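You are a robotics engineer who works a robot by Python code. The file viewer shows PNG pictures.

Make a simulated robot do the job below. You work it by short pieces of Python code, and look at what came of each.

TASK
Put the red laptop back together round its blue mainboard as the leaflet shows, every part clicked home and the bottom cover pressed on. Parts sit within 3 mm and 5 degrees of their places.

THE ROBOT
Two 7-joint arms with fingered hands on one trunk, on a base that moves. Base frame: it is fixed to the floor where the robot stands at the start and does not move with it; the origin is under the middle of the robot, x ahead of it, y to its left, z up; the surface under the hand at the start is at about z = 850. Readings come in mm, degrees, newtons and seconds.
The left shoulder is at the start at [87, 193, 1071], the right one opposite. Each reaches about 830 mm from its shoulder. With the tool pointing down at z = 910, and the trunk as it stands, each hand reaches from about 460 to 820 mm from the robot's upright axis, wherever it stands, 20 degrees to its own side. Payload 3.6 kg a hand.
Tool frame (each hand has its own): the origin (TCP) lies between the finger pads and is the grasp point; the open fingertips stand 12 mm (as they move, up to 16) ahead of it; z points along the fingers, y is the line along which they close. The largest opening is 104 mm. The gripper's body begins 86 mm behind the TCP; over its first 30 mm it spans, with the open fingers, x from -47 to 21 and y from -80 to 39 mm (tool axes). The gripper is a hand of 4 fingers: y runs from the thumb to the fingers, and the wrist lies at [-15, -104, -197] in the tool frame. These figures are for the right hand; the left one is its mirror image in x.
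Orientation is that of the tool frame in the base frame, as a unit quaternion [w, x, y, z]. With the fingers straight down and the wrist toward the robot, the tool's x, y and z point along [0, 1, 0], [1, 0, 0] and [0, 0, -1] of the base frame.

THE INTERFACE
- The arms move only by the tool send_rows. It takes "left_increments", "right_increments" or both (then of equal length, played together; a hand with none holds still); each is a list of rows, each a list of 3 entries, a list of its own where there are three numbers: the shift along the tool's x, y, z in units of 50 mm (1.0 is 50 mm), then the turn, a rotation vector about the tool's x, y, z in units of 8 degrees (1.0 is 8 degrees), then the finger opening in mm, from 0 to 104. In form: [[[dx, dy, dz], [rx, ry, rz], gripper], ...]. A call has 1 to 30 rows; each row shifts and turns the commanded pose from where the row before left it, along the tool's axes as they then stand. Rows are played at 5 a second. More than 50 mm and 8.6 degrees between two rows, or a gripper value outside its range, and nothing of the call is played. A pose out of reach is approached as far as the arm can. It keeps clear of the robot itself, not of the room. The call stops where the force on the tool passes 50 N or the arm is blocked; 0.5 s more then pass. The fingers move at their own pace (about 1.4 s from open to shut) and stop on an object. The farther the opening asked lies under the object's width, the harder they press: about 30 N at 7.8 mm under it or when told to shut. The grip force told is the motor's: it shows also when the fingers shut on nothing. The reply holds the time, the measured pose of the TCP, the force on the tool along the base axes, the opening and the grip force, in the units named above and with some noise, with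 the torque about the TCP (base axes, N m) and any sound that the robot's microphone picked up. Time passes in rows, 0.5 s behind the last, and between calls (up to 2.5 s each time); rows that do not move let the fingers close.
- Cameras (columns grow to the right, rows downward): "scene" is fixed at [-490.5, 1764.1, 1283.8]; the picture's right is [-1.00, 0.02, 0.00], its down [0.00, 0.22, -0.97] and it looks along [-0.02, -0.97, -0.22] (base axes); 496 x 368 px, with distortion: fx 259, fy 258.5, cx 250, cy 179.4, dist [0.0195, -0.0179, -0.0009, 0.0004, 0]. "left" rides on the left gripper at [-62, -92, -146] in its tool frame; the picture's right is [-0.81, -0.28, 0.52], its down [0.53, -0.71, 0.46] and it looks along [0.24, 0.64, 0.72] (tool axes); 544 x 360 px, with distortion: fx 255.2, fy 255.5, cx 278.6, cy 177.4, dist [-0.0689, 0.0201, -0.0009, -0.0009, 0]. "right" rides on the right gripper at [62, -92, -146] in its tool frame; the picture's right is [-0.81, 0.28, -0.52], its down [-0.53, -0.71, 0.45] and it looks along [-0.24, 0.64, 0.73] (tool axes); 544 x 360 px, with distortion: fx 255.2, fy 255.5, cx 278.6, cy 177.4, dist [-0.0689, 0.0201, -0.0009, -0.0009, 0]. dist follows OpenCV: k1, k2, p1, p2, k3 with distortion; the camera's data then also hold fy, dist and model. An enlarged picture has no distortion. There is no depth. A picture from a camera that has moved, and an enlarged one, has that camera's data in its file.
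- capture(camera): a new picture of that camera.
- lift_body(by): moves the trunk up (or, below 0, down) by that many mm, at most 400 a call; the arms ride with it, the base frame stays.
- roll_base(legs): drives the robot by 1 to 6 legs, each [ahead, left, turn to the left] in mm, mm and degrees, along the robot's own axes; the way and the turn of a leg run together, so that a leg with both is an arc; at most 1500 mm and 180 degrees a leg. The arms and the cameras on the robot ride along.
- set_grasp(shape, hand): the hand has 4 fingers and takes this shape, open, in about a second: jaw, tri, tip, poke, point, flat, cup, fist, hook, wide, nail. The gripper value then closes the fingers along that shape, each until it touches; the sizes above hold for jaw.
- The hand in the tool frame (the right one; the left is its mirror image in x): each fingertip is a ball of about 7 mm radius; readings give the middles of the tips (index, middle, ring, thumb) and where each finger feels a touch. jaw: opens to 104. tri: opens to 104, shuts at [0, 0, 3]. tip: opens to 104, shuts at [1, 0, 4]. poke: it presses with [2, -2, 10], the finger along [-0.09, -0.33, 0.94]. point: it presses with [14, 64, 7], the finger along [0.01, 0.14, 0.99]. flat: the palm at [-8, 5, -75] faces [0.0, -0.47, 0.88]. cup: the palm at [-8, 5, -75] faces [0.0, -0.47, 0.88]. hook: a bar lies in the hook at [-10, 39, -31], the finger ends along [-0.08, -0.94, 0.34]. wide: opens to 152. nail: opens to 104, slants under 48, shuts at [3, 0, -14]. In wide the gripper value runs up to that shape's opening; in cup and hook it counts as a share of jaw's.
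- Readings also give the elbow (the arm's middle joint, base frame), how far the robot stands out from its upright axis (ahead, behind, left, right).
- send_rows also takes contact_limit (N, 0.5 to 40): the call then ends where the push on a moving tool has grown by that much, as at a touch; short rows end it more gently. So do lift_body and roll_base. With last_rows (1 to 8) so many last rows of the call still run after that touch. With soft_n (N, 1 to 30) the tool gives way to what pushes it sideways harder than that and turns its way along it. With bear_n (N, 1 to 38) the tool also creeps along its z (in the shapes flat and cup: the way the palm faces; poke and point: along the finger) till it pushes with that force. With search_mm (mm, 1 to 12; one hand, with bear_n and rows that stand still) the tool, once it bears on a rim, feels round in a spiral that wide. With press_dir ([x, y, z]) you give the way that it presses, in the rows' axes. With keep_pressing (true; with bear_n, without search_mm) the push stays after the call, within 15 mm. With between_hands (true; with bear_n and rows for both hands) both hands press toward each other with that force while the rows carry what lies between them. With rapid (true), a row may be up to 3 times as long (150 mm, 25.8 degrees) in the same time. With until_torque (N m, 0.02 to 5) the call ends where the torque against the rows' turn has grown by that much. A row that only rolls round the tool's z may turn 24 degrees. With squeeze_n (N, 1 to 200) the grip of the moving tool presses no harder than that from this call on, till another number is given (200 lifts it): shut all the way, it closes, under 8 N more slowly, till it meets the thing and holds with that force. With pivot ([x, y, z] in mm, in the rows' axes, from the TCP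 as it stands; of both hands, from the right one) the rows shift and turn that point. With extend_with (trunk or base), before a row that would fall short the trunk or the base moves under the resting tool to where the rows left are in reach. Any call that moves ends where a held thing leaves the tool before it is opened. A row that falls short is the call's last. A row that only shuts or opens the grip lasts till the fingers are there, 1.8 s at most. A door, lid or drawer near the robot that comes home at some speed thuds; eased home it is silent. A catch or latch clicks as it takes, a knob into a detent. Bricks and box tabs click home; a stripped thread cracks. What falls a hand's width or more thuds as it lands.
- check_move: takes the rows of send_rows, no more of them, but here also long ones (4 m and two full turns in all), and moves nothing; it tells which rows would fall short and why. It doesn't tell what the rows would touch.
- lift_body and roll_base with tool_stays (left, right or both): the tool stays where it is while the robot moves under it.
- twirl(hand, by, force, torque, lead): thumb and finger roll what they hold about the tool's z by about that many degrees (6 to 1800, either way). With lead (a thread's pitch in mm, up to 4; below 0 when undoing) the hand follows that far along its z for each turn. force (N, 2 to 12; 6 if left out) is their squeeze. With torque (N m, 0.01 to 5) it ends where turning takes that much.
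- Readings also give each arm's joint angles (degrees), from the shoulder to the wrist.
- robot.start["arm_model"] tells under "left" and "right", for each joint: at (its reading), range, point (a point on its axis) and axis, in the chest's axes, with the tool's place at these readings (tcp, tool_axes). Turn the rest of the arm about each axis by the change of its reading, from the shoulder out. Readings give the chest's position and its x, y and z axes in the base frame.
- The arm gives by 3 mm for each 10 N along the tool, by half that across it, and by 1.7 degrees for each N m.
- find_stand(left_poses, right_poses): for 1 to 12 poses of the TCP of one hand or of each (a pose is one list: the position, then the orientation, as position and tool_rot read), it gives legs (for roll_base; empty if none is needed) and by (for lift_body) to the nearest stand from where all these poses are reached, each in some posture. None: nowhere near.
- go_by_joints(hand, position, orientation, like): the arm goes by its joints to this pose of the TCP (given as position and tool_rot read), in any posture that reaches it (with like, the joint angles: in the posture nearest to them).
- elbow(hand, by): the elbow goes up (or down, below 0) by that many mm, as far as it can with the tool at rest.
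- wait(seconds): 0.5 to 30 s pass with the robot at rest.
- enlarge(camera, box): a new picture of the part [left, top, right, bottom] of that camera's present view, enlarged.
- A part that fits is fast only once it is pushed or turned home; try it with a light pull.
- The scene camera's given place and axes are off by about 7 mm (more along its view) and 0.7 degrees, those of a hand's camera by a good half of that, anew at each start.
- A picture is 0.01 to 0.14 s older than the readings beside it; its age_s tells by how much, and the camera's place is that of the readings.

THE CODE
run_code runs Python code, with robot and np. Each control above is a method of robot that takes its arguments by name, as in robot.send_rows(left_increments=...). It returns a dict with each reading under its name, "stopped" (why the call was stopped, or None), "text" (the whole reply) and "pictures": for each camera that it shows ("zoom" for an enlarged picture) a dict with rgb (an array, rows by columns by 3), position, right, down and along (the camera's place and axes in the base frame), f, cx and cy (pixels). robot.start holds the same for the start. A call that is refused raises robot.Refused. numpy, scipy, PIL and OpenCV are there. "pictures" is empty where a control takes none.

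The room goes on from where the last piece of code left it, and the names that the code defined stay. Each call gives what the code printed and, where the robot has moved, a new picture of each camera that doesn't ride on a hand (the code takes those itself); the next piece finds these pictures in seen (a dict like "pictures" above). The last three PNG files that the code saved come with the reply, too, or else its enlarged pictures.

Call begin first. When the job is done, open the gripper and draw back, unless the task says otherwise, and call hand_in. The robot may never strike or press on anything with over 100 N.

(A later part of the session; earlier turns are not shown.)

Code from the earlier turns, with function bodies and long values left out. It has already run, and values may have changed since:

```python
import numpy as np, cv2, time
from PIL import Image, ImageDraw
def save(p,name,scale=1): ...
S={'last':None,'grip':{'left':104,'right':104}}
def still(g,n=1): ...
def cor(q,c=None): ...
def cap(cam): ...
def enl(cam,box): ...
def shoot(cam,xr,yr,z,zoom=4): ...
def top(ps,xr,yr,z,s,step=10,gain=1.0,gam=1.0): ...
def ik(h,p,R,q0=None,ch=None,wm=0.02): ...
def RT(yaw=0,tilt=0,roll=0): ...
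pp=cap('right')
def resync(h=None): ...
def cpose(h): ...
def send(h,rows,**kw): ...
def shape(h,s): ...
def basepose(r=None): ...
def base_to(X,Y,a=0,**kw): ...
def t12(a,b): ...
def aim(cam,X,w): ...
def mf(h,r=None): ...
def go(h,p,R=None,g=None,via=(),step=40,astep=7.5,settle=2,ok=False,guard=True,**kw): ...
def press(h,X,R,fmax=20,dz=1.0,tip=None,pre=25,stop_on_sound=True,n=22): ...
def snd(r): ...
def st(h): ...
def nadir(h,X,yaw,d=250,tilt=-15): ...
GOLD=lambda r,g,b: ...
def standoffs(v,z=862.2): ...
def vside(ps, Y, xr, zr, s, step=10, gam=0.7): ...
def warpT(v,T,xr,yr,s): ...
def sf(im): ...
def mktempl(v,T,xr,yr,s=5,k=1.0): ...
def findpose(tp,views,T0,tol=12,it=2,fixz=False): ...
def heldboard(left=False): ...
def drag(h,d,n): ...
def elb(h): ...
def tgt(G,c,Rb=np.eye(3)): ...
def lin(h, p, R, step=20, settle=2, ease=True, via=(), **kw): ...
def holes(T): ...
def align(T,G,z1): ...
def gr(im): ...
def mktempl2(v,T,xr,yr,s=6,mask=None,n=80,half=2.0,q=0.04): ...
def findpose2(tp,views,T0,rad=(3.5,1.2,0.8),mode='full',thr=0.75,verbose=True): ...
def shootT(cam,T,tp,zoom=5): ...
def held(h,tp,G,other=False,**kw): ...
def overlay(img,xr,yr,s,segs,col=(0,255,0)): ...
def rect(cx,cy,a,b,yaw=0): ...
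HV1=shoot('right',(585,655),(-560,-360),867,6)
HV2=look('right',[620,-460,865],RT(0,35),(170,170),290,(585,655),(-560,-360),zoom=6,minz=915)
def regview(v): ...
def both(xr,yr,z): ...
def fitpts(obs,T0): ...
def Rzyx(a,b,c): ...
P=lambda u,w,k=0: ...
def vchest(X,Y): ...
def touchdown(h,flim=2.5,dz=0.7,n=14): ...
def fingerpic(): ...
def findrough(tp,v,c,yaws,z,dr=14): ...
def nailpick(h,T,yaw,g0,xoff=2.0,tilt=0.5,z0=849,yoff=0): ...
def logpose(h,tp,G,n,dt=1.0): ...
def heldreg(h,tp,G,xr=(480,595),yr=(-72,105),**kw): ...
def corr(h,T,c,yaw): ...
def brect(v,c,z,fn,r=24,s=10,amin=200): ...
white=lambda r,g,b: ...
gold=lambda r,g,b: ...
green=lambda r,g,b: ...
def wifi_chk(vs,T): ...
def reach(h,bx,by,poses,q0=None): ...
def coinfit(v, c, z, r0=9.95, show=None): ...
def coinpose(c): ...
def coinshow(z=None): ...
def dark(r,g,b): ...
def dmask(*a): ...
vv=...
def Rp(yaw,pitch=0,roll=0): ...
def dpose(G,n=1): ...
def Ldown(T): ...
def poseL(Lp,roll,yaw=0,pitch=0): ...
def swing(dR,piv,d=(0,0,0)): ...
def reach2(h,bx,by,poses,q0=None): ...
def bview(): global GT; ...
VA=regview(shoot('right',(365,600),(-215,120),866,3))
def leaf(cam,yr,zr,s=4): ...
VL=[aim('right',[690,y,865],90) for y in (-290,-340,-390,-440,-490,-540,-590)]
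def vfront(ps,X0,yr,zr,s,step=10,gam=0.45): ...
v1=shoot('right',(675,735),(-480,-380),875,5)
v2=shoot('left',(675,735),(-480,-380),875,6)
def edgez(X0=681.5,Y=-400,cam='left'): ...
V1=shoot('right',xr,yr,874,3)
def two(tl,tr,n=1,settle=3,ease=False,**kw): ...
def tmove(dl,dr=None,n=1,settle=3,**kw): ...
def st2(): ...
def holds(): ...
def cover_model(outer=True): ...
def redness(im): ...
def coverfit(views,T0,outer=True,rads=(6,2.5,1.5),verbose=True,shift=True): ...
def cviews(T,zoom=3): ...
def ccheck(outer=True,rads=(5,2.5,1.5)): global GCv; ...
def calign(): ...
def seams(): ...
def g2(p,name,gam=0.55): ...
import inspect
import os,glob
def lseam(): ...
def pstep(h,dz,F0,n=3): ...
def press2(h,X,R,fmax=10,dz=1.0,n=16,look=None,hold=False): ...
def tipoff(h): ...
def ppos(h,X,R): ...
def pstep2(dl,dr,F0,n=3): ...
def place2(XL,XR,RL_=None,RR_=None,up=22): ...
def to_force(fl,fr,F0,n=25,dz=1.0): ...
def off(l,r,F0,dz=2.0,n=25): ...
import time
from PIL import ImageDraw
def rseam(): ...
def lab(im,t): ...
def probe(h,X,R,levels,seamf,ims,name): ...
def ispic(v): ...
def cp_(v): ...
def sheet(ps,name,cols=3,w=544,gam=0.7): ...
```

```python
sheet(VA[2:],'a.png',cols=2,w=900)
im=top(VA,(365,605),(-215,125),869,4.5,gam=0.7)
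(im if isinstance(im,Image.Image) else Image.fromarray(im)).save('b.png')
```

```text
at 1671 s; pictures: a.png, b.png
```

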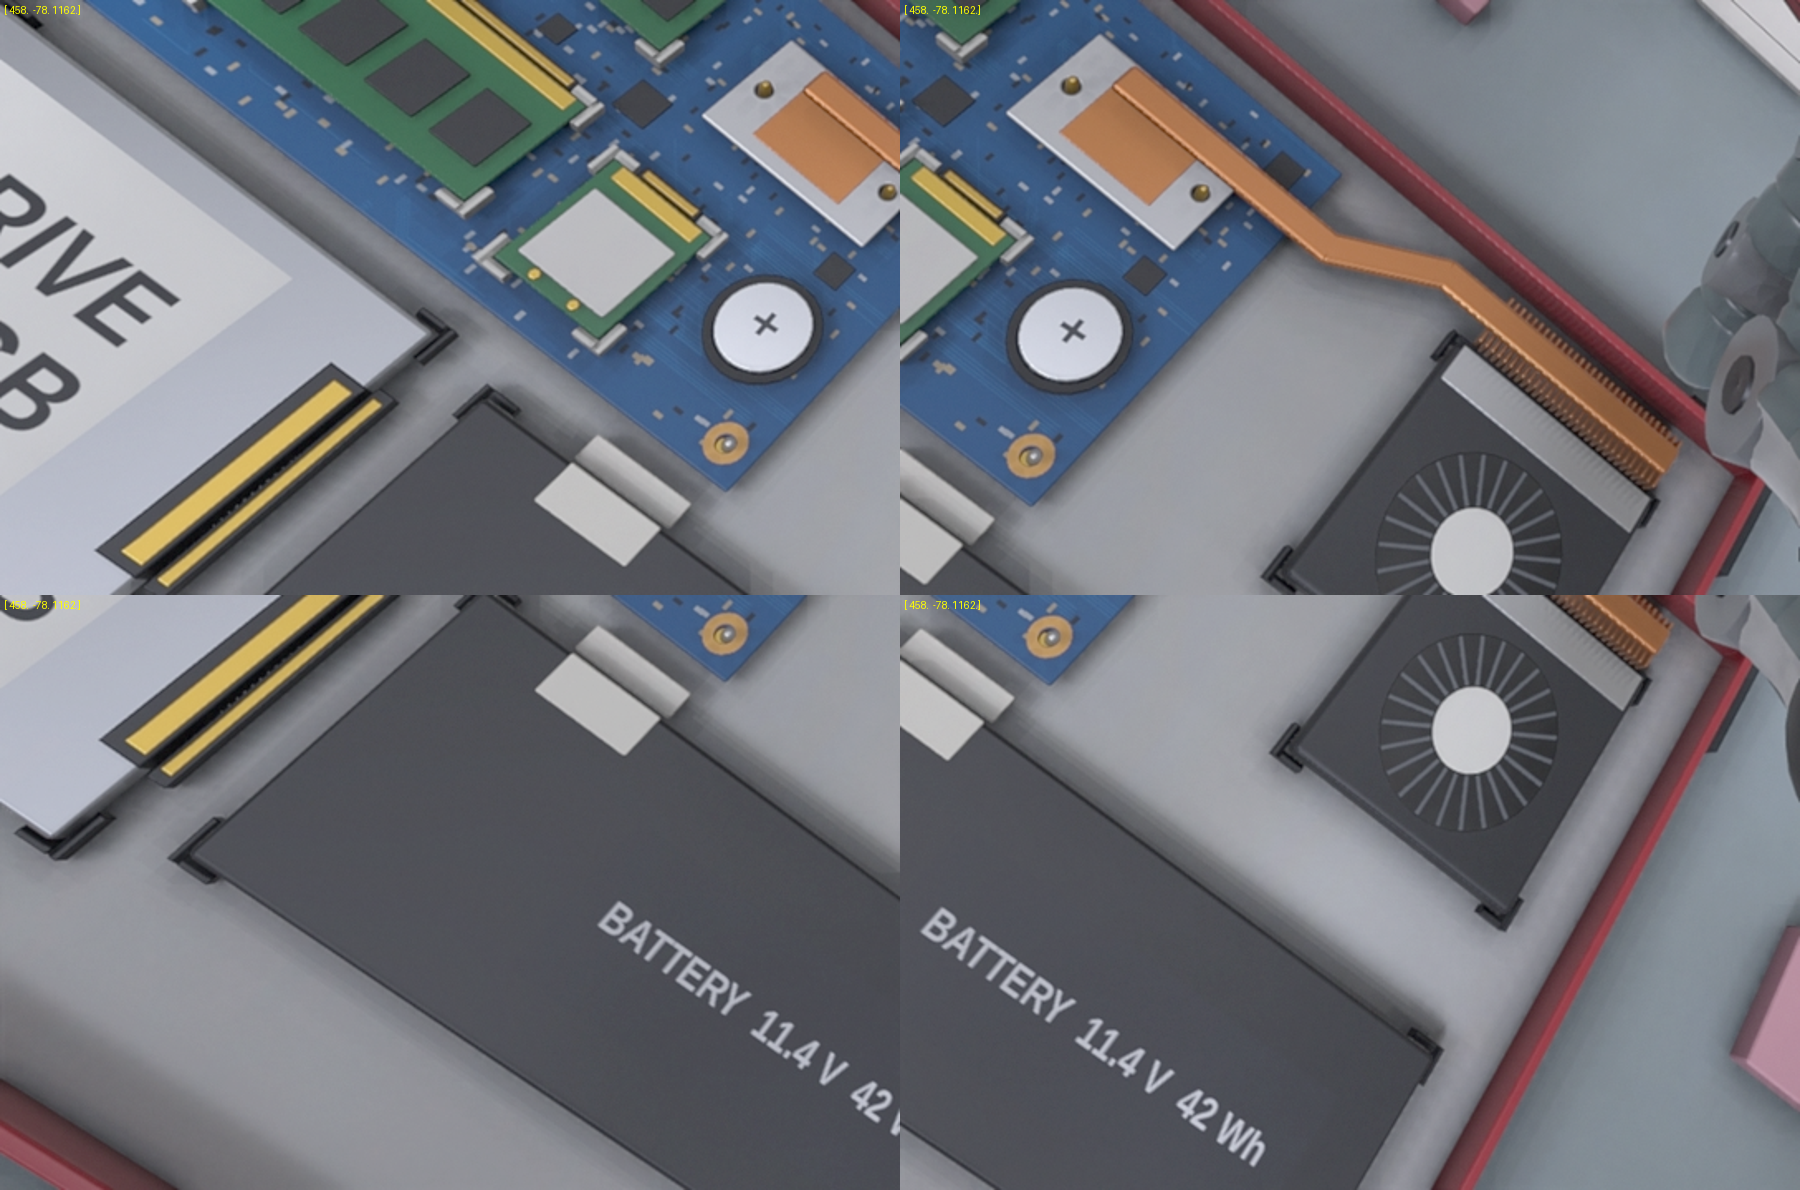

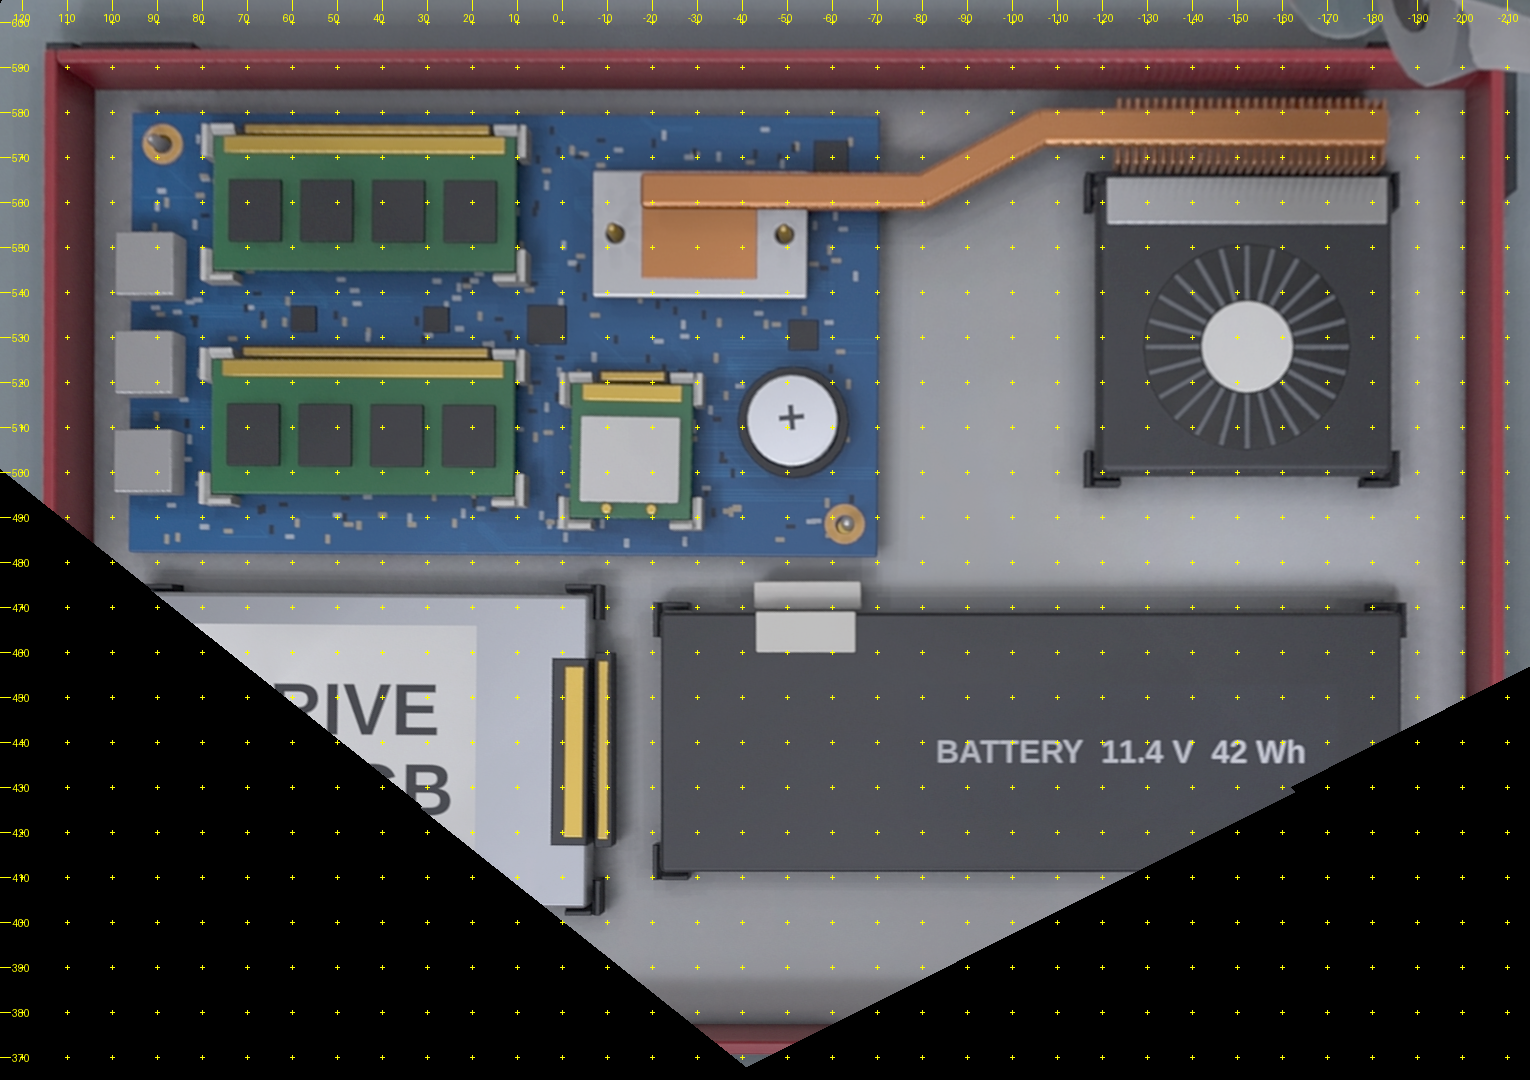

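```python
import io,contextlib
def quiet(f,*a,**k):
    b=io.StringIO()
    try:
        with contextlib.redirect_stdout(b): return f(*a,**k)
    finally:
        for l in b.getvalue().split('\n'):
            if 'heard' in l or 'STOP' in l or 'stopp' in l: print(l)
ims=[lab(rseam(),'rest')]
RL3=RT(-40,5)
for nm,X in [('mid-right',[483.5,-190,874.5]),('far-right',[584,-190,874.5]),('near-right',[383,-190,874.5])]:
    q,e,m=ik('left',ppos('left',X,RL3),RL3); print(nm,q.round(),round(e,1),round(m,1))
for nm,X in [('mid-right',[483.5,-190,874.5]),('far-right',[584,-190,874.5])]:
    quiet(probe,'left',X,RL3,[2.5,8],rseam,ims,nm)
Image.fromarray(np.vstack(ims)).save('a.png')
```

```text
mid-right [117.  11. -81.  93.  55. -67.  45.] 0.0 33.8
far-right [122.   3. -85.  63.  69. -54.  24.] 0.0 25.7
near-right [116.  12. -82. 115.  49. -78.  62.] 0.0 29.4
  L 883.3/887.4 [0.2 0.5 4.4]  R 944.9/945.0 [ 0.5 -0.6  0.3] ['heard: snap'] 
  L 883.3/885.7 [0.1 0.7 4.8]  R 944.9/945.0 [ 0.3 -0.1 -0. ] ['heard: pop']
at 1703 s; pictures: scene, a.png
```

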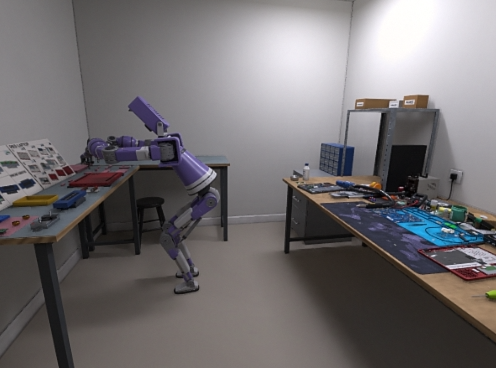

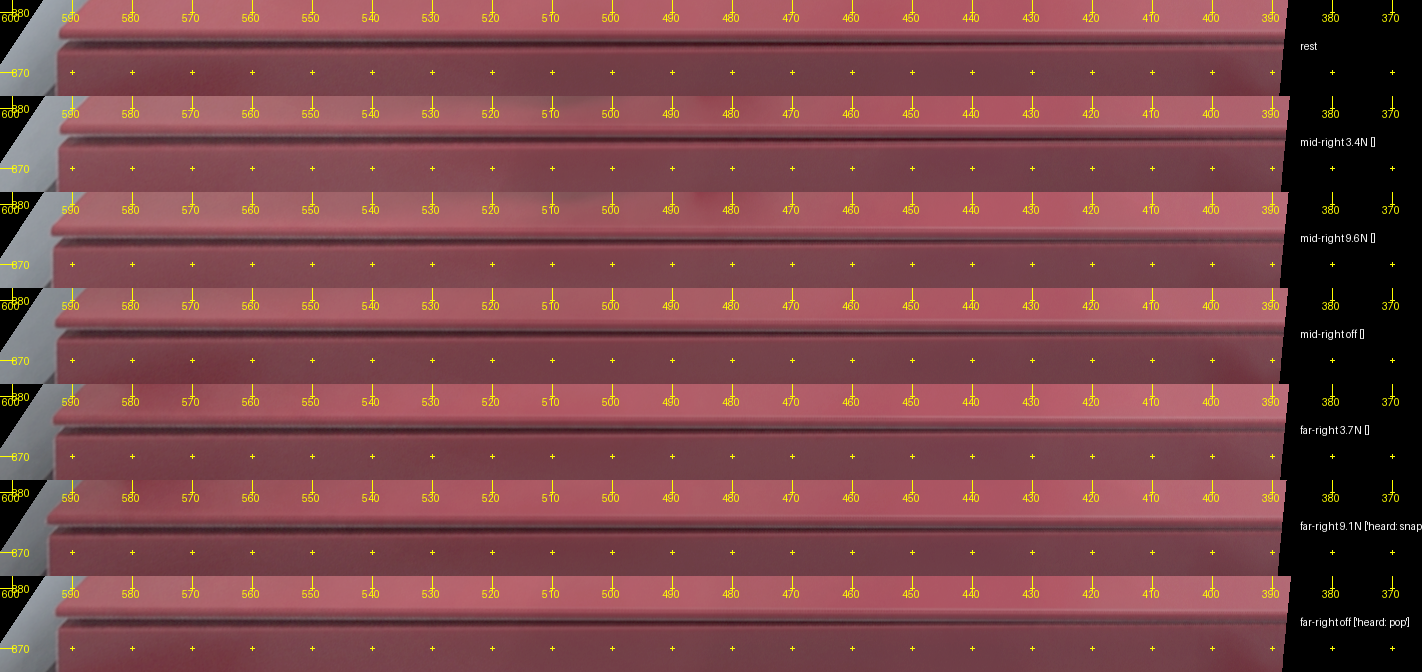

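```python
import linecache,re
ks=sorted([k for k in linecache.cache if re.match(r'code\d+',k)],key=lambda k:int(k[4:]))
src={int(k[4:]):''.join(linecache.cache[k][2]) for k in ks}
go('left',cpose('left')[0]+[0,0,40],step=20)
go('left',[480,80,960],RT(-20,5),step=30)
go('right',[600,-200,960],RT(20,5),step=30)
PR=[([571,-144,890],RT(0,3)),([571,-144,867],RT(0,3)),([503,-144,867],RT(0,3))]; PL=[([395,52,890],RT(0,3)),([395,52,867],RT(0,3)),([327,52,867],RT(0,3))]
for bx in (-190,-170,-150,-130):
    for by in (-46,-14):
        print(bx,by,'R',reach('right',bx,by,PR),' L',reach('left',bx,by,PL))
```

```text
-190 -46 R  39/ 51   39/ 51   39/ 79   L  30/109   32/109   18/125 
-190 -14 R  40/ 53   42/ 53   39/ 80   L  28/107   30/107   21/122 
-170 -46 R  39/ 61   41/ 61   38/ 85   L  28/114   29/114   14/129 
-170 -14 R  39/ 62   41/ 62   39/ 87   L  26/112   27/112   16/127 
-150 -46 R  38/ 69   40/ 69   38/ 91   L  25/118   25/118   10/133 
-150 -14 R  38/ 70   40/ 70   38/ 93   L  24/116   26/116   12/131 
-130 -46 R  38/ 76   40/ 76   38/ 97   L  20/123   20/123    6/137 
-130 -14 R  38/ 78   40/ 78   38/ 98   L  22/121   22/121    8/135
at 1709 s; pictures: scene
```

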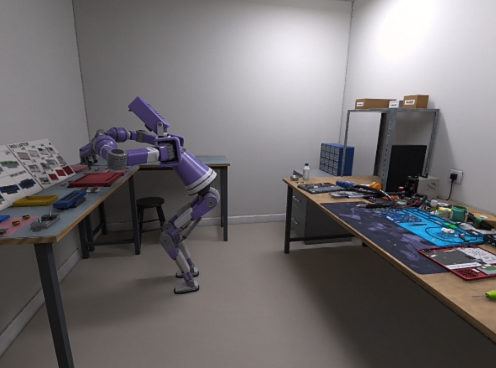

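```python
r=base_to(-175,-20); print(basepose(),r['stopped'])
shape('left','nail'); shape('right','nail')
go('right',[571.5,-146,930],RT(0,3),g=12,step=25); S['grip']['right']=12
go('left',[395.5,54,930],RT(0,3),g=12,step=25); S['grip']['left']=12
st('left'); st('right'); print(elb('left').round(),elb('right').round())
go('right',[571.5,-146,884],RT(0,3.5),step=15,settle=4); go('left',[395.5,54,884],RT(0,2.5),step=15,settle=4)
print(S['last']['left_fingertips'],S['last']['right_fingertips'])
v=shoot('right',(540,610),(-190,-90),875,5); v_l=shoot('left',(360,430),(0,100),875,5)
Image.fromarray(top(v,(540,610),(-190,-90),875,9,5,gam=0.6)).save('a.png')
Image.fromarray(top(v_l,(360,430),(0,100),875,9,5,gam=0.6)).save('b.png')
```

```text
[] (array([-176.84233479,  -21.51368463]), 0.3999999999999986)
(array([-176.84233479,  -21.51368463]), 0.3999999999999986) None
[] 96.8 [[0.2, 56.9, 3.2], [9.2, -4.2, -46.9], [24.8, -6.5, -55.1], [-0.2, -58.0, 1.7]]
[] 97.9 [[0.3, 57.2, 3.5], [-8.4, -4.1, -47.7], [-24.6, -6.7, -56.6], [0.9, -56.8, 1.6]]
left p [394.9  52.7 929.8] ytr [ 0.2  3.2 -0.1] open 23.5 gf 6.5 F [ 0.4 -0.3  0. ] q [119, 35, -74, 110, 52, -90, 69] 
right p [ 570.  -145.1  928.6] ytr [0.  3.1 0.1] open 11.7 gf 0.0 F [ 0.1 -0.   0. ] q [133, 23, -97, 60, 72, -60, 43] 
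[ 175.  330. 1054.] [ 206. -309. 1114.]
[[-2.4, 13.0, -13.4], [9.2, -4.2, -46.9], [24.8, -6.5, -55.1], [-2.2, -13.9, -15.3]] [[3.3, 13.9, -13.0], [-8.4, -4.1, -47.7], [-25.4, -6.8, -55.0], [2.9, -13.9, -14.9]]
at 1720 s; pictures: scene, a.png, b.png
```

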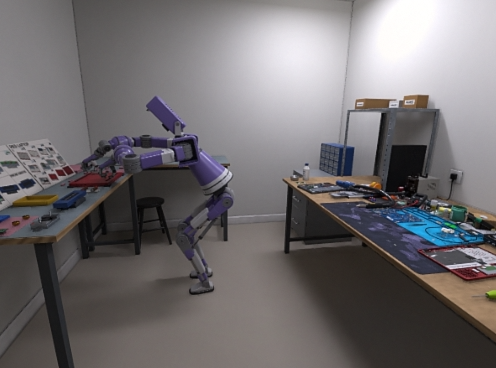

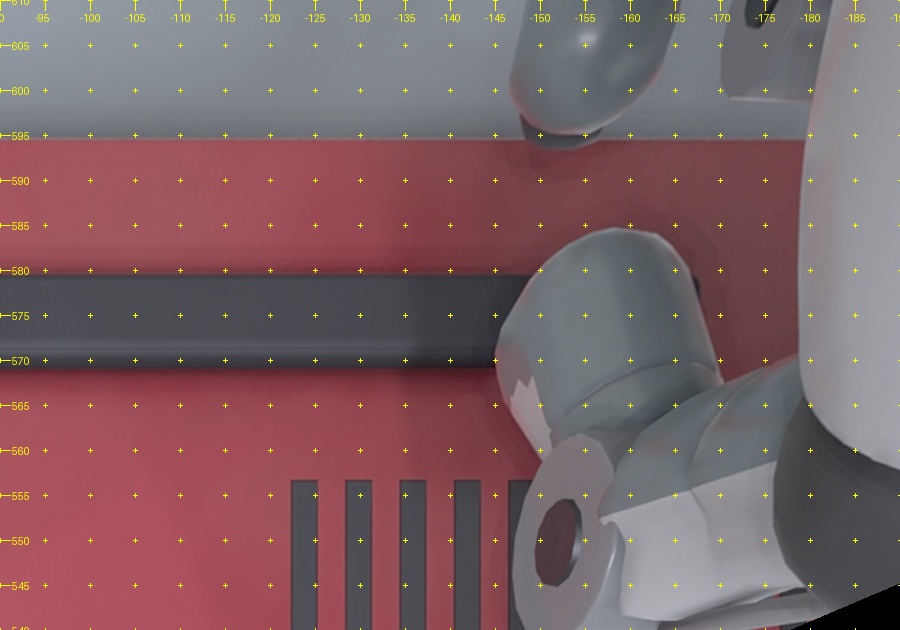

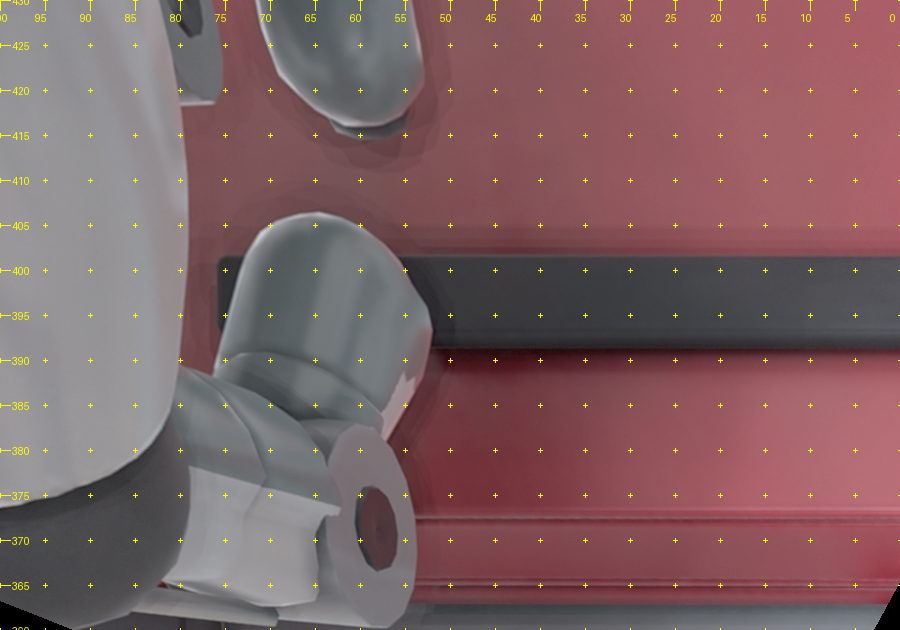

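```python
FR0=mf('right',send('right',still(12,5))); FL0=mf('left',send('left',still(12,5)))
go('right',[573.0,-146,872],RT(0,3.5),step=4,settle=4); st('right')
touchdown('right',flim=2.0); st('right')
r=send('right',still(0,7),squeeze_n=8,bear_n=2); S['grip']['right']=0; st('right'); print(snd(r), r['right_fingertips']); resync('right')
go('left',[396.3,54,871],RT(0,2.5),step=4,settle=4); st('left')
touchdown('left',flim=1.5); st('left'); st('right')
r=send('left',still(0,7),squeeze_n=8,bear_n=1.5); S['grip']['left']=0; st('left'); print(snd(r), r['left_fingertips']); resync('left'); st('right')
st2()
save(aim('left',[396,54,880],100),'b.png',2); save(aim('right',[573,-146,880],100),'c.png',2)
```

```text
right p [ 572.3 -145.4  872.7] ytr [ 0.1  3.4 -0.1] open 11.7 gf 0.2 F [-0. -0.  0.] q [127, 23, -99, 60, 68, -54, 47] 
  z 868.8 869.7 [-0.1  0.1  1.2] [None, None, None, [3.0, -13.7, -7.0]]
  z 868.1 868.6 [-0.3 -0.3  1.9] [[7.2, 9.9, -5.7], None, None, [1.9, -14.0, -7.6]]
  z 867.4 868.5 [0.1 0.1 3.5] [None, None, None, [2.0, -14.1, -8.5]]
right p [ 574.1 -146.7  868.5] ytr [-0.1  3.6  0. ] open 12.1 gf 0.0 F [0.1 0.1 3.5] q [127, 23, -99, 59, 68, -53, 47] [None, None, None, [2.0, -14.1, -8.5]]
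  [right] heard: snap
right p [ 574.7 -146.8  869. ] ytr [-0.1  3.6  0. ] open 4.4 gf 7.8 F [1.8 0.1 2.2] q [127, 23, -99, 59, 68, -54, 47] [[1.3, 3.0, -8.2], None, None, [-1.0, -6.0, -8.7]]
['heard: snap'] [[3.7, 9.3, -13.3], [-9.0, -3.1, -58.2], [-24.6, -5.0, -65.0], [1.2, -10.5, -16.1]]
left p [395.5  53.6 871.4] ytr [-0.1  2.2  0.1] open 11.8 gf 0.0 F [-0.3 -0.1 -0.3] q [112, 35, -77, 110, 46, -86, 71] 
  z 867.7 868.9 [0.3 0.1 0.6] [[-7.2, 9.5, -5.9], None, None, None]
  z 867.0 868.7 [0.6 0.7 2.2] [[-7.1, 9.1, -7.0], None, None, [-3.1, -13.8, -7.9]]
left p [396.2  54.5 868.7] ytr [-0.1  2.2 -0.1] open 12.1 gf 0.0 F [0.3 0.6 2. ] q [112, 35, -77, 110, 45, -86, 71] [[-7.1, 9.1, -7.0], None, None, [-3.1, -13.8, -7.9]]
right p [ 573.5 -148.2  870.5] ytr [-0.1  3.6 -0.1] open 5.4 gf 7.8 F [ 2.9 -0.9  2. ] q [127, 23, -99, 59, 68, -54, 47] [[1.7, 3.8, -8.8], None, None, [0.0, -5.3, -9.1]]
left p [396.4  54.3 869.4] ytr [-0.1  2.2 -0.1] open 4.9 gf 8.3 F [2.1 0.2 1.7] q [112, 35, -77, 110, 45, -86, 71] [[0.4, 4.2, -7.9], None, None, [0.3, -4.2, -9.1]]
[] [[-3.3, 9.0, -13.2], [7.9, -3.3, -57.8], [25.0, -5.3, -64.7], [-1.8, -11.3, -16.3]]
right p [ 573.5 -148.2  870.4] ytr [-0.1  3.6  0. ] open 5.3 gf 7.9 F [ 2.3 -1.5  2.5] q [127, 23, -99, 59, 68, -54, 47] [[1.8, 4.0, -8.8], None, None, [0.3, -4.6, -8.6]]
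   l [396.4  54.3 869.4] F [2.4 0.  1.8] op 4.9 8.3 [[0.4, 4.2, -7.9], [0.3, -4.2, -9.1]]
   r [ 573.5 -148.2  870.4] F [ 2.4 -1.3  2.5] op 5.3 7.9 [[1.8, 4.0, -8.8], [0.3, -4.6, -8.6]]
at 1741 s; pictures: scene, b.png, c.png
```

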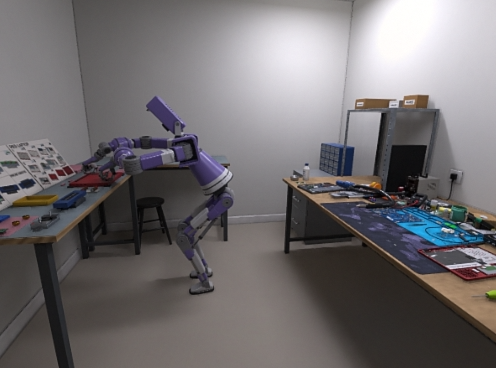

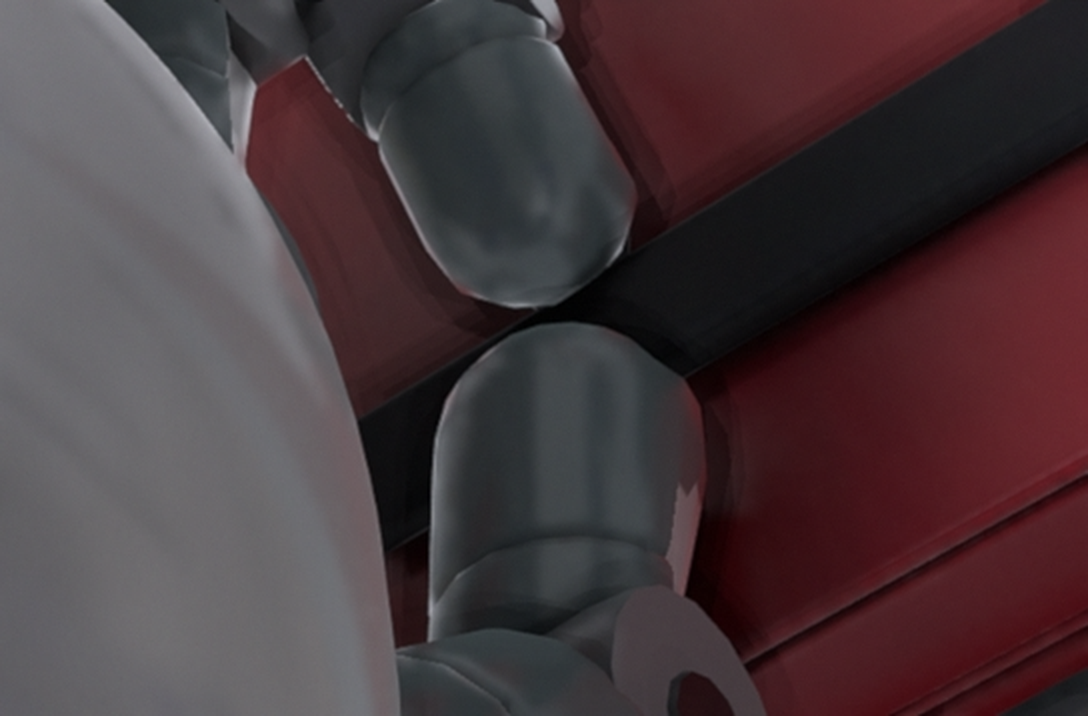

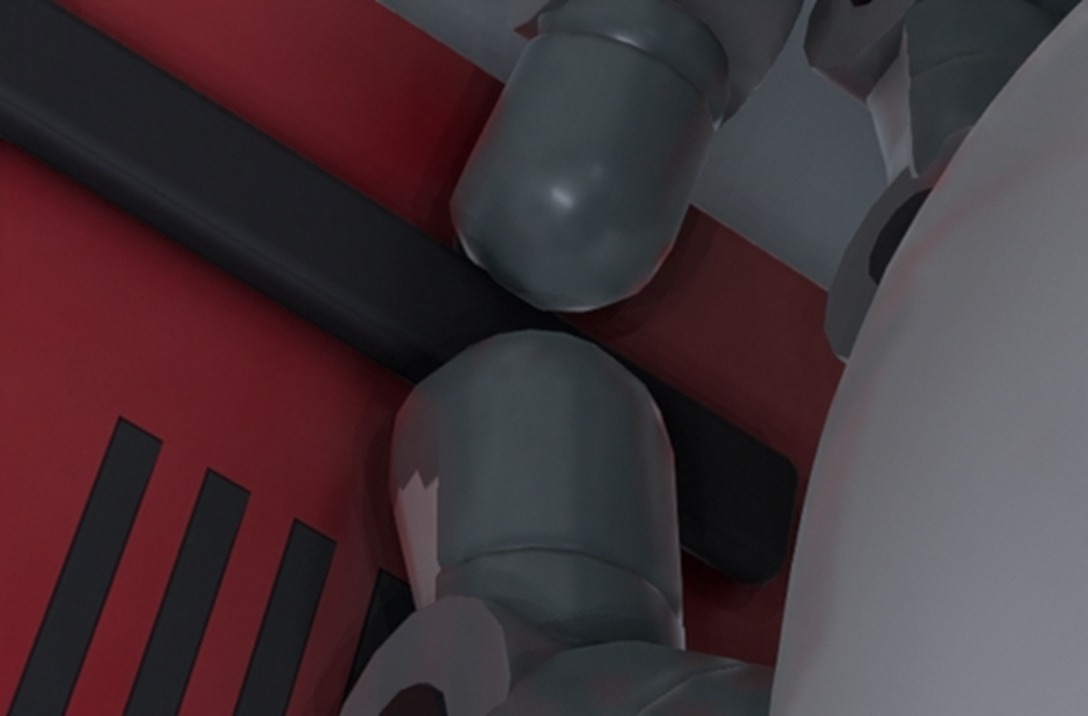

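```python
tmove([0.7,0,0],[0.7,-0.3,0]); st2()
for i in range(7):
    tmove([0.15,0,1.0]); print(i); st2()
    Fl,Fr=mf('left')-FL0,mf('right')-FR0
    if not holds() or Fl[2]<-4 or Fr[2]<-4: break
```

```text
l [396.4  54.3 869.4] F [1.4 0.5 2.5] op 4.8 8.1 [[-0.6, 3.7, -8.1], [0.8, -5.1, -8.4]]
   r [ 573.7 -148.1  870.4] F [ 0.9 -1.9  2.9] op 5.2 8.1 [[2.7, 4.0, -9.2], [-0.2, -5.5, -9.3]]
0
   l [396.7  53.  870.4] F [1.1 0.7 0.4] op 4.8 8.1 [[-0.1, 4.1, -7.7], [0.4, -4.2, -7.8]]
   r [ 573.8 -147.9  870.7] F [ 0.5 -2.1  1.3] op 5.0 7.8 [[2.0, 2.4, -8.5], [-0.1, -6.7, -9.6]]
['heard: pop']
1
   l [396.6  53.9 869.4] F [ 0.   0.3 -0.8] op 4.6 8.2 [[-0.6, 4.2, -7.9], [0.9, -5.6, -7.8]]
   r [ 574.2 -146.2  870.5] F [ 0.6  0.2 -0.6] op 4.7 7.9 [[1.2, 2.1, -7.7], [1.6, -6.0, -8.8]]
2
   l [397.1  53.1 871.9] F [ 0.2  0.4 -0.7] op 4.5 8.0 [[-1.2, 3.6, -7.9], [1.6, -4.6, -8.3]]
   r [ 574.1 -146.8  871.7] F [ 0.4 -0.1 -0.6] op 5.2 8.0 [[0.9, 3.0, -8.8], [1.3, -6.1, -9.3]]
3
   l [396.2  53.7 871.9] F [ 0.7 -0.3 -0.6] op 3.8 7.8 [[0.4, 3.8, -8.1], [1.1, -4.9, -7.8]]
   r [ 575.3 -147.3  873.5] F [-0.6  0.6 -1. ] op 4.1 7.7 [[0.3, 1.5, -7.9], [-0.1, -7.3, -8.2]]
4
   l [396.5  53.7 872.3] F [ 0.7 -0.1 -0.9] op 3.7 8.1 [[0.2, 4.8, -8.7], [0.4, -5.2, -8.3]]
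   r [ 574.8 -147.7  873.3] F [-0.   0.6 -0.6] op 4.1 8.3 [[0.1, 2.1, -8.9], [0.1, -6.9, -8.2]]
5
   l [397.9  54.1 874.7] F [-0.3  0.7 -0.8] op 3.8 8.1 [[0.5, 2.8, -7.4], [0.7, -5.6, -7.3]]
   r [ 574.6 -145.9  873.6] F [ 1.1 -0.5 -0.8] op 4.1 8.0 [[0.0, 1.8, -7.8], [-0.3, -6.7, -8.0]]
6
   l [398.   53.1 876.1] F [ 0.3  0.5 -0.7] op 3.8 8.0 [[-0.3, 3.1, -7.6], [1.6, -5.4, -7.7]]
   r [ 574.3 -147.3  875.2] F [ 0.5 -0.2 -0.8] op 4.1 8.2 [[-0.2, 2.0, -8.0], [-0.3, -7.0, -7.4]]
at 1749 s; pictures: scene
```

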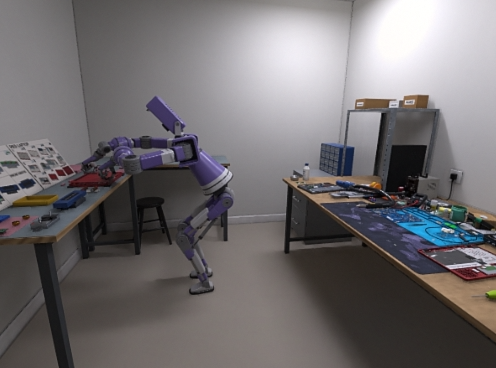

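```python
HOME={'left':cpose('left'),'right':cpose('right')}   # about 5.5 mm above seated
print(HOME['left'][0],HOME['right'][0])
tmove([0,0,7],n=6,ease=True); st2()
if holds():
    tmove([-68,0,0],n=16,ease=True); st2()
print(elb('left').round(),elb('right').round())
g2(cap('left'),'b.png',0.7); g2(cap('right'),'c.png',0.7); save(enl('scene',[55,160,135,200]),'a.png',2)
```

```text
[398.22768951  54.46895702 876.61656351] [ 576.14150059 -146.47232963  876.40873731]
   l [397.8  53.6 882.1] F [ 0.6 -0.2 -0.7] op 3.8 8.2 [[0.5, 2.9, -8.6], [0.7, -6.3, -7.7]]
   r [ 575.6 -145.6  882.9] F [-0.2  0.3 -1.1] op 4.1 7.3 [[-0.1, 2.0, -7.5], [0.0, -6.5, -8.8]]
   l [331.4  54.1 883.1] F [-0.1  0.3 -0.4] op 3.9 7.4 [[0.3, 3.6, -7.4], [1.3, -6.0, -7.7]]
   r [ 507.9 -147.1  883.4] F [ 0.1 -0.3 -0.6] op 4.2 7.9 [[-1.1, 2.5, -8.2], [0.6, -5.8, -8.3]]
[ 155.  349. 1028.] [ 183. -361. 1101.]
at 1754 s; pictures: scene, b.png, c.png, a.png
```

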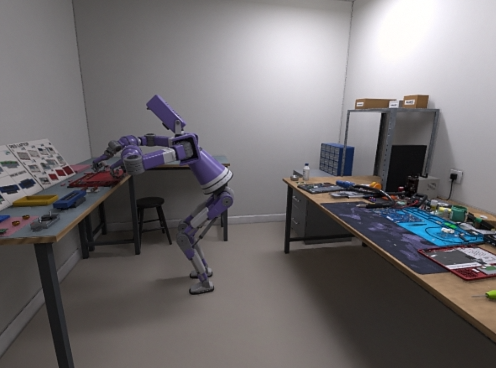

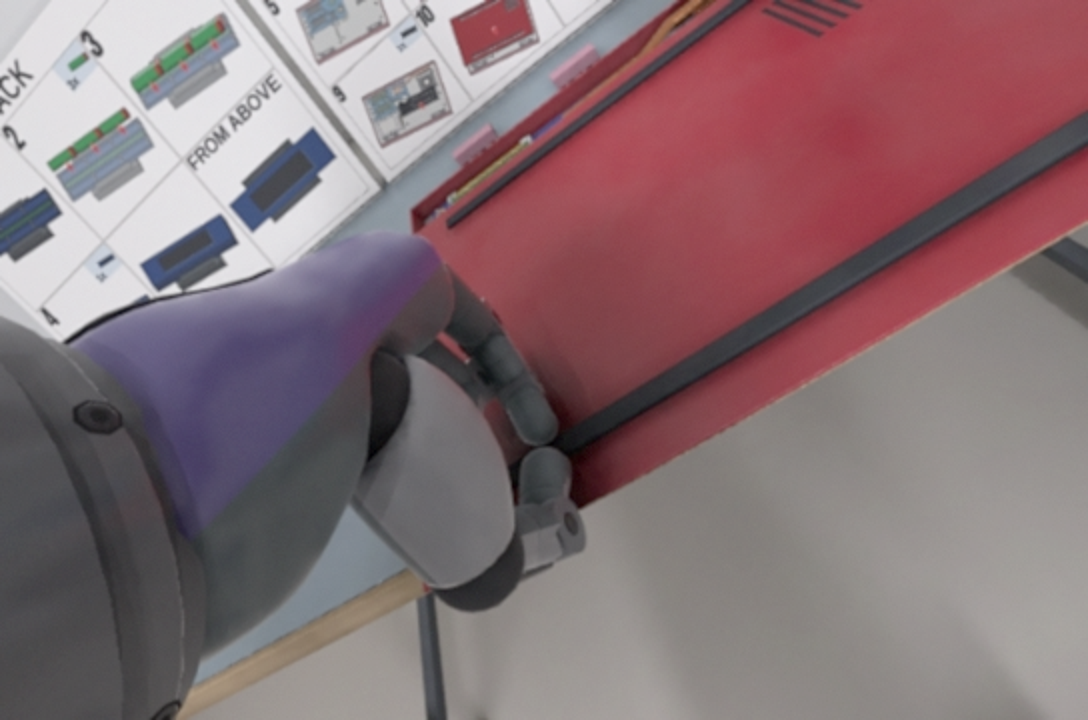

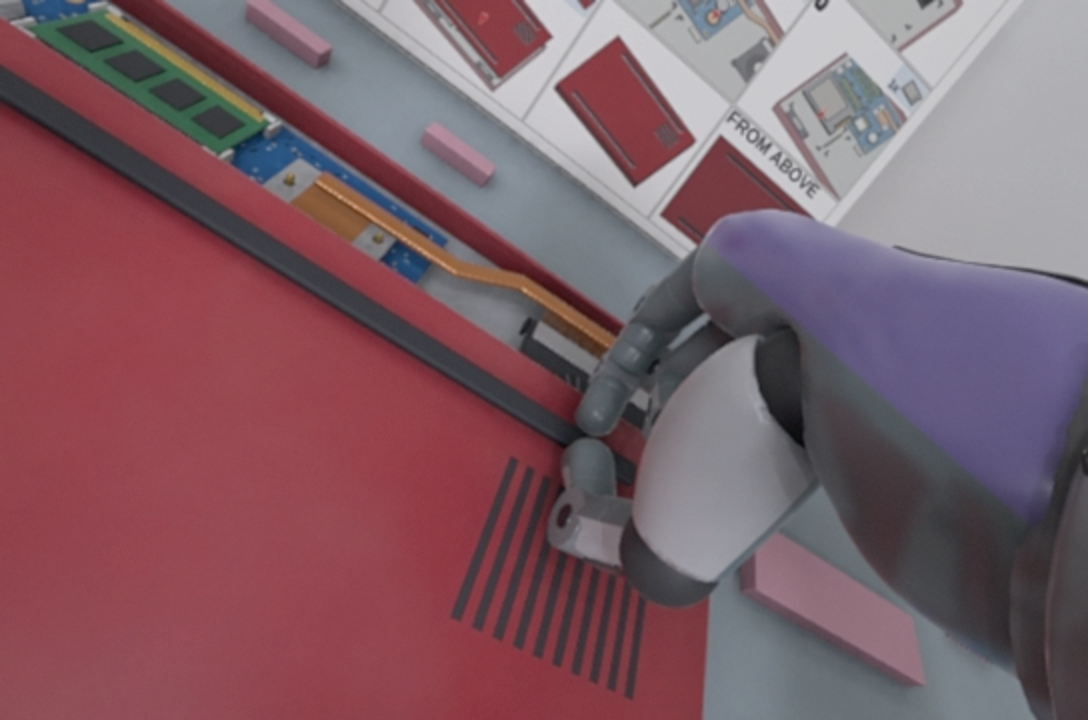

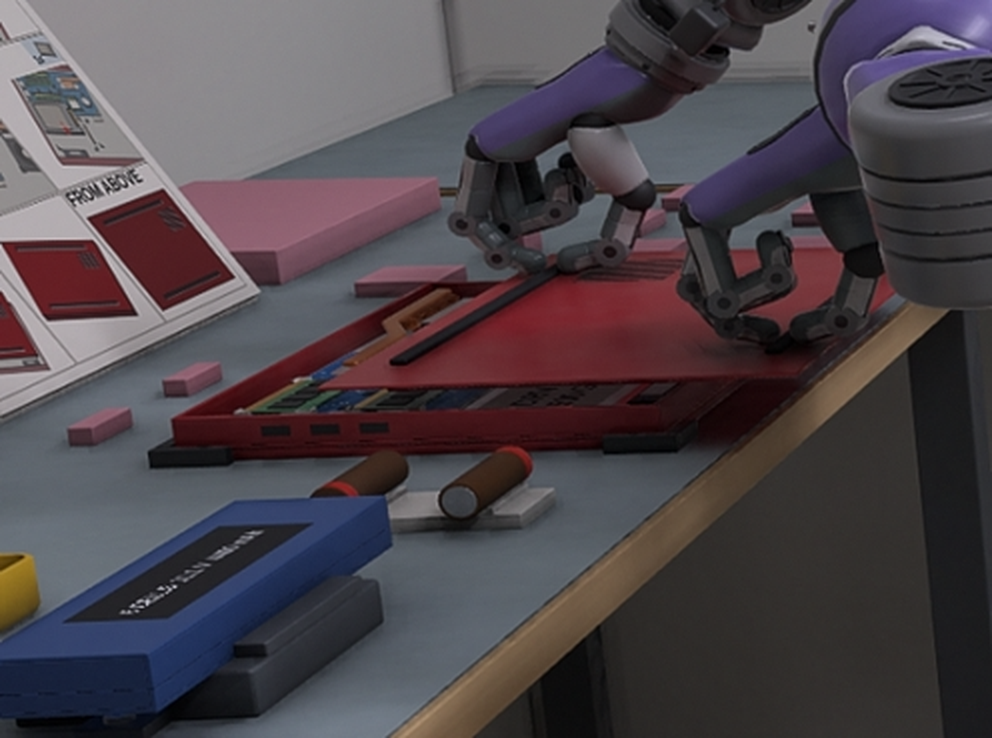

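```python
tmove([0,0,-5],[0,0,-8],n=6,ease=True); st2()
for i in range(9):
    Fl,Fr=mf('left')-FL0,mf('right')-FR0
    dl=-0.8 if Fl[2]<-0.25 else 0; dr=-0.8 if Fr[2]<0.3 else 0
    if dl==0 and dr==0: break
    tmove([0,0,dl],[0,0,dr]); print(i,cpose('left')[0].round(1),cpose('right')[0].round(1)); st2()
save(enl('scene',[55,160,135,200]),'a.png',2)
```

```text
l [330.   54.3 877.5] F [ 0.4  0.1 -0.7] op 3.9 7.8 [[-0.2, 3.1, -8.4], [0.5, -6.0, -7.8]]
   r [ 506.4 -146.4  875. ] F [-0.2  0.1 -1.1] op 4.2 7.6 [[-0.4, 3.2, -7.8], [0.5, -5.9, -8.2]]
0 [330.2  54.5 877.8] [ 508.1 -146.5  874.6]
   l [330.1  54.4 877. ] F [-0.2 -0.3 -0.7] op 3.9 7.9 [[0.3, 2.9, -7.7], [1.0, -6.1, -8.0]]
   r [ 507.5 -147.1  872.6] F [-0.   0.4 -1. ] op 4.2 8.0 [[-0.1, 3.4, -8.7], [0.8, -6.1, -8.4]]
1 [330.2  54.5 877. ] [ 508.1 -146.5  873.8]
   l [330.5  53.9 875.5] F [ 0.1 -0.2 -0.9] op 3.9 8.4 [[0.0, 2.9, -8.1], [1.2, -5.6, -8.6]]
   r [ 507.2 -146.1  872.6] F [ 0.1  0.4 -1.1] op 4.2 8.4 [[0.8, 3.7, -8.0], [0.1, -6.0, -7.9]]
2 [330.2  54.5 876.2] [ 508.1 -146.5  873. ]
   l [330.5  53.8 875.5] F [ 1.2 -0.7 -0.2] op 4.0 8.3 [[-0.4, 2.5, -8.6], [0.2, -6.2, -8.3]]
   r [ 506.2 -147.4  872.7] F [-0.2  0.9 -0.7] op 3.5 8.0 [[1.2, 3.1, -8.6], [-0.9, -5.5, -8.6]]
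3 [330.2  54.5 876.2] [ 508.1 -146.5  872.2]
   l [330.5  53.9 875.5] F [ 0.9 -0.8 -1. ] op 4.0 8.0 [[-0.4, 2.5, -8.3], [0.8, -5.8, -8.3]]
   r [ 506.3 -147.2  872.2] F [-0.5  0.9 -1. ] op 3.5 8.3 [[0.6, 3.0, -8.4], [-2.1, -5.7, -8.7]]
4 [330.2  54.5 875.4] [ 508.1 -146.5  871.4]
   l [330.8  55.1 874.1] F [ 0.6 -0.9 -0.4] op 4.0 7.9 [[0.5, 3.1, -8.3], [0.8, -6.2, -8.6]]
   r [ 506.2 -146.2  871.2] F [-0.5  1.4 -1.2] op 3.5 7.4 [[1.0, 3.0, -8.2], [-1.4, -6.2, -8.2]]
5 [330.2  54.5 874.6] [ 508.1 -146.5  870.6]
   l [329.7  54.3 872. ] F [ 0.7 -0.2 -0.5] op 4.0 8.0 [[0.2, 2.7, -7.8], [1.0, -5.8, -7.9]]
   r [ 507.4 -145.7  871.5] F [-0.3  0.7  0.8] op 3.5 8.0 [[1.4, 2.7, -9.0], [-1.1, -5.7, -7.7]]
6 [330.2  54.5 873.8] [ 508.1 -146.5  870.6]
   l [329.2  54.3 872.3] F [ 0.2  0.3 -1.2] op 4.0 7.4 [[-0.6, 3.1, -8.1], [1.0, -5.8, -7.5]]
   r [ 507.4 -145.7  871.5] F [0.1 0.8 0.6] op 3.5 8.3 [[0.8, 3.2, -8.1], [-0.9, -6.3, -8.1]]
7 [330.2  54.5 873. ] [ 508.1 -146.5  870.6]
   l [329.3  54.2 872. ] F [0.4 0.1 1.8] op 4.5 8.2 [[-0.5, 2.9, -7.4], [1.0, -5.7, -8.2]]
   r [ 507.3 -145.7  871.5] F [0.9 0.4 0.3] op 3.5 7.7 [[0.7, 2.8, -7.9], [-1.1, -6.3, -8.5]]
at 1763 s; pictures: scene, a.png
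```

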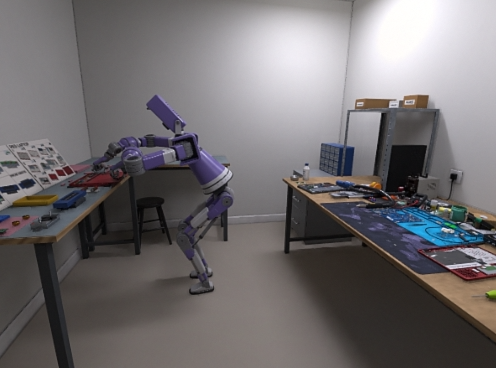

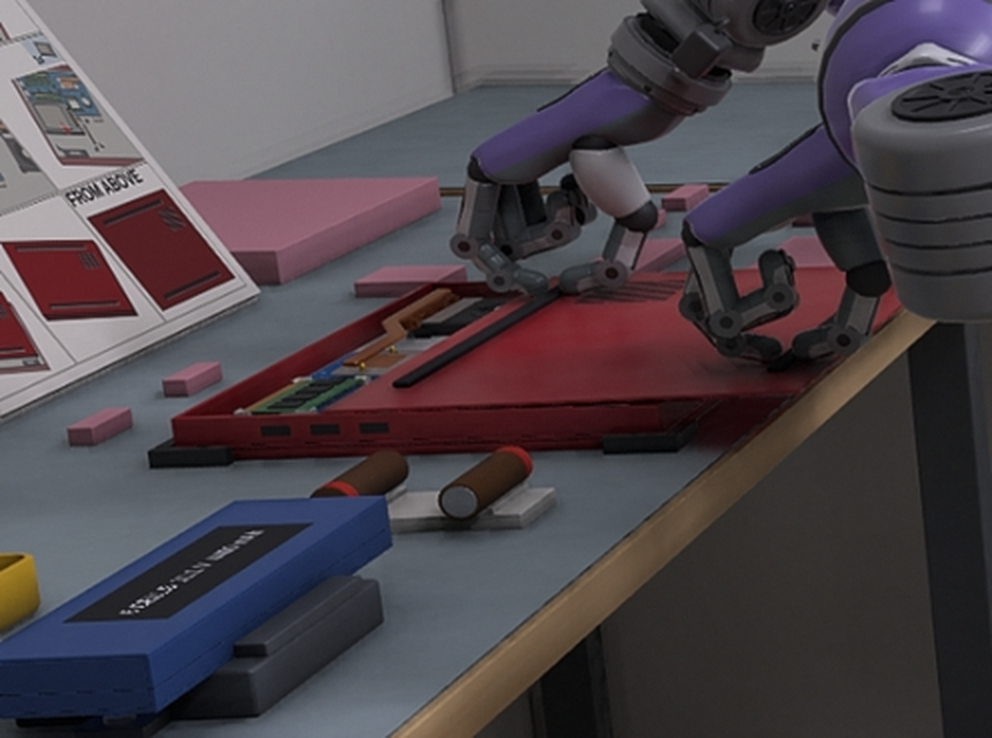

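```python
tmove([0,0,1.5],[0,0,0]); st2()
PARK={'left':cpose('left'),'right':cpose('right')}
S['grip']['left']=13
r=send('left',still(13,5),squeeze_n=200); st2()
go('left',cpose('left')[0]+[0,0,8],step=3,ok=True); go('left',cpose('left')[0]+[0,0,45],step=15,ok=True)
go('right',cpose('right')[0]+[0,0,0.6],ok=True)
S['grip']['right']=13
r=send('right',still(13,5),squeeze_n=200); st2()
go('right',cpose('right')[0]+[0,0,8],step=3,ok=True); go('right',cpose('right')[0]+[0,0,45],step=15,ok=True)
go('right',[560,-215,930],RT(10,25),step=25); st('right')
vr=shoot('right',(535,600),(-210,0),868,6); print(cor(vr[0])['position'].round(1))
Image.fromarray(vfront(vr,573,(-210,5),(850,890),7,10,gam=0.6)).save('a.png')
g2(aim('right',[572,-150,868],110),'b.png',0.65); save(enl('scene',[70,170,110,190]),'c.png',2)
```

```text
l [329.2  54.3 872.6] F [ 0.3 -0.3 -0.9] op 4.4 8.3 [[0.0, 3.0, -8.8], [1.0, -6.2, -7.4]]
   r [ 507.3 -145.6  871.5] F [0.3 0.7 1.1] op 3.5 8.4 [[1.6, 2.6, -8.2], [-1.3, -6.2, -8.4]]
   l [329.2  54.3 872.7] F [ 0.3 -0.1  0. ] op 13.8 0.0 None
   r [ 507.3 -145.6  871.5] F [0.2 0.5 0.4] op 3.5 8.1 [[0.9, 2.8, -7.6], [-0.5, -5.3, -8.0]]
   l [329.6  52.9 926.6] F [0.6 0.  0.2] op 13.8 0.0 None
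   r [ 506.5 -146.3  869.1] F [0.1 0.2 0.1] op 14.1 0.0 None
right p [ 558.8 -214.3  930.9] ytr [10.1 25.1 -0.3] open 14.1 gf 0.0 F [ 0.5 -0.1  0.2] q [125, 47, -94, 85, 46, -37, 53] 
[ 409.4 -173.2 1018.3]
at 1774 s; pictures: scene, a.png, b.png, c.png
```

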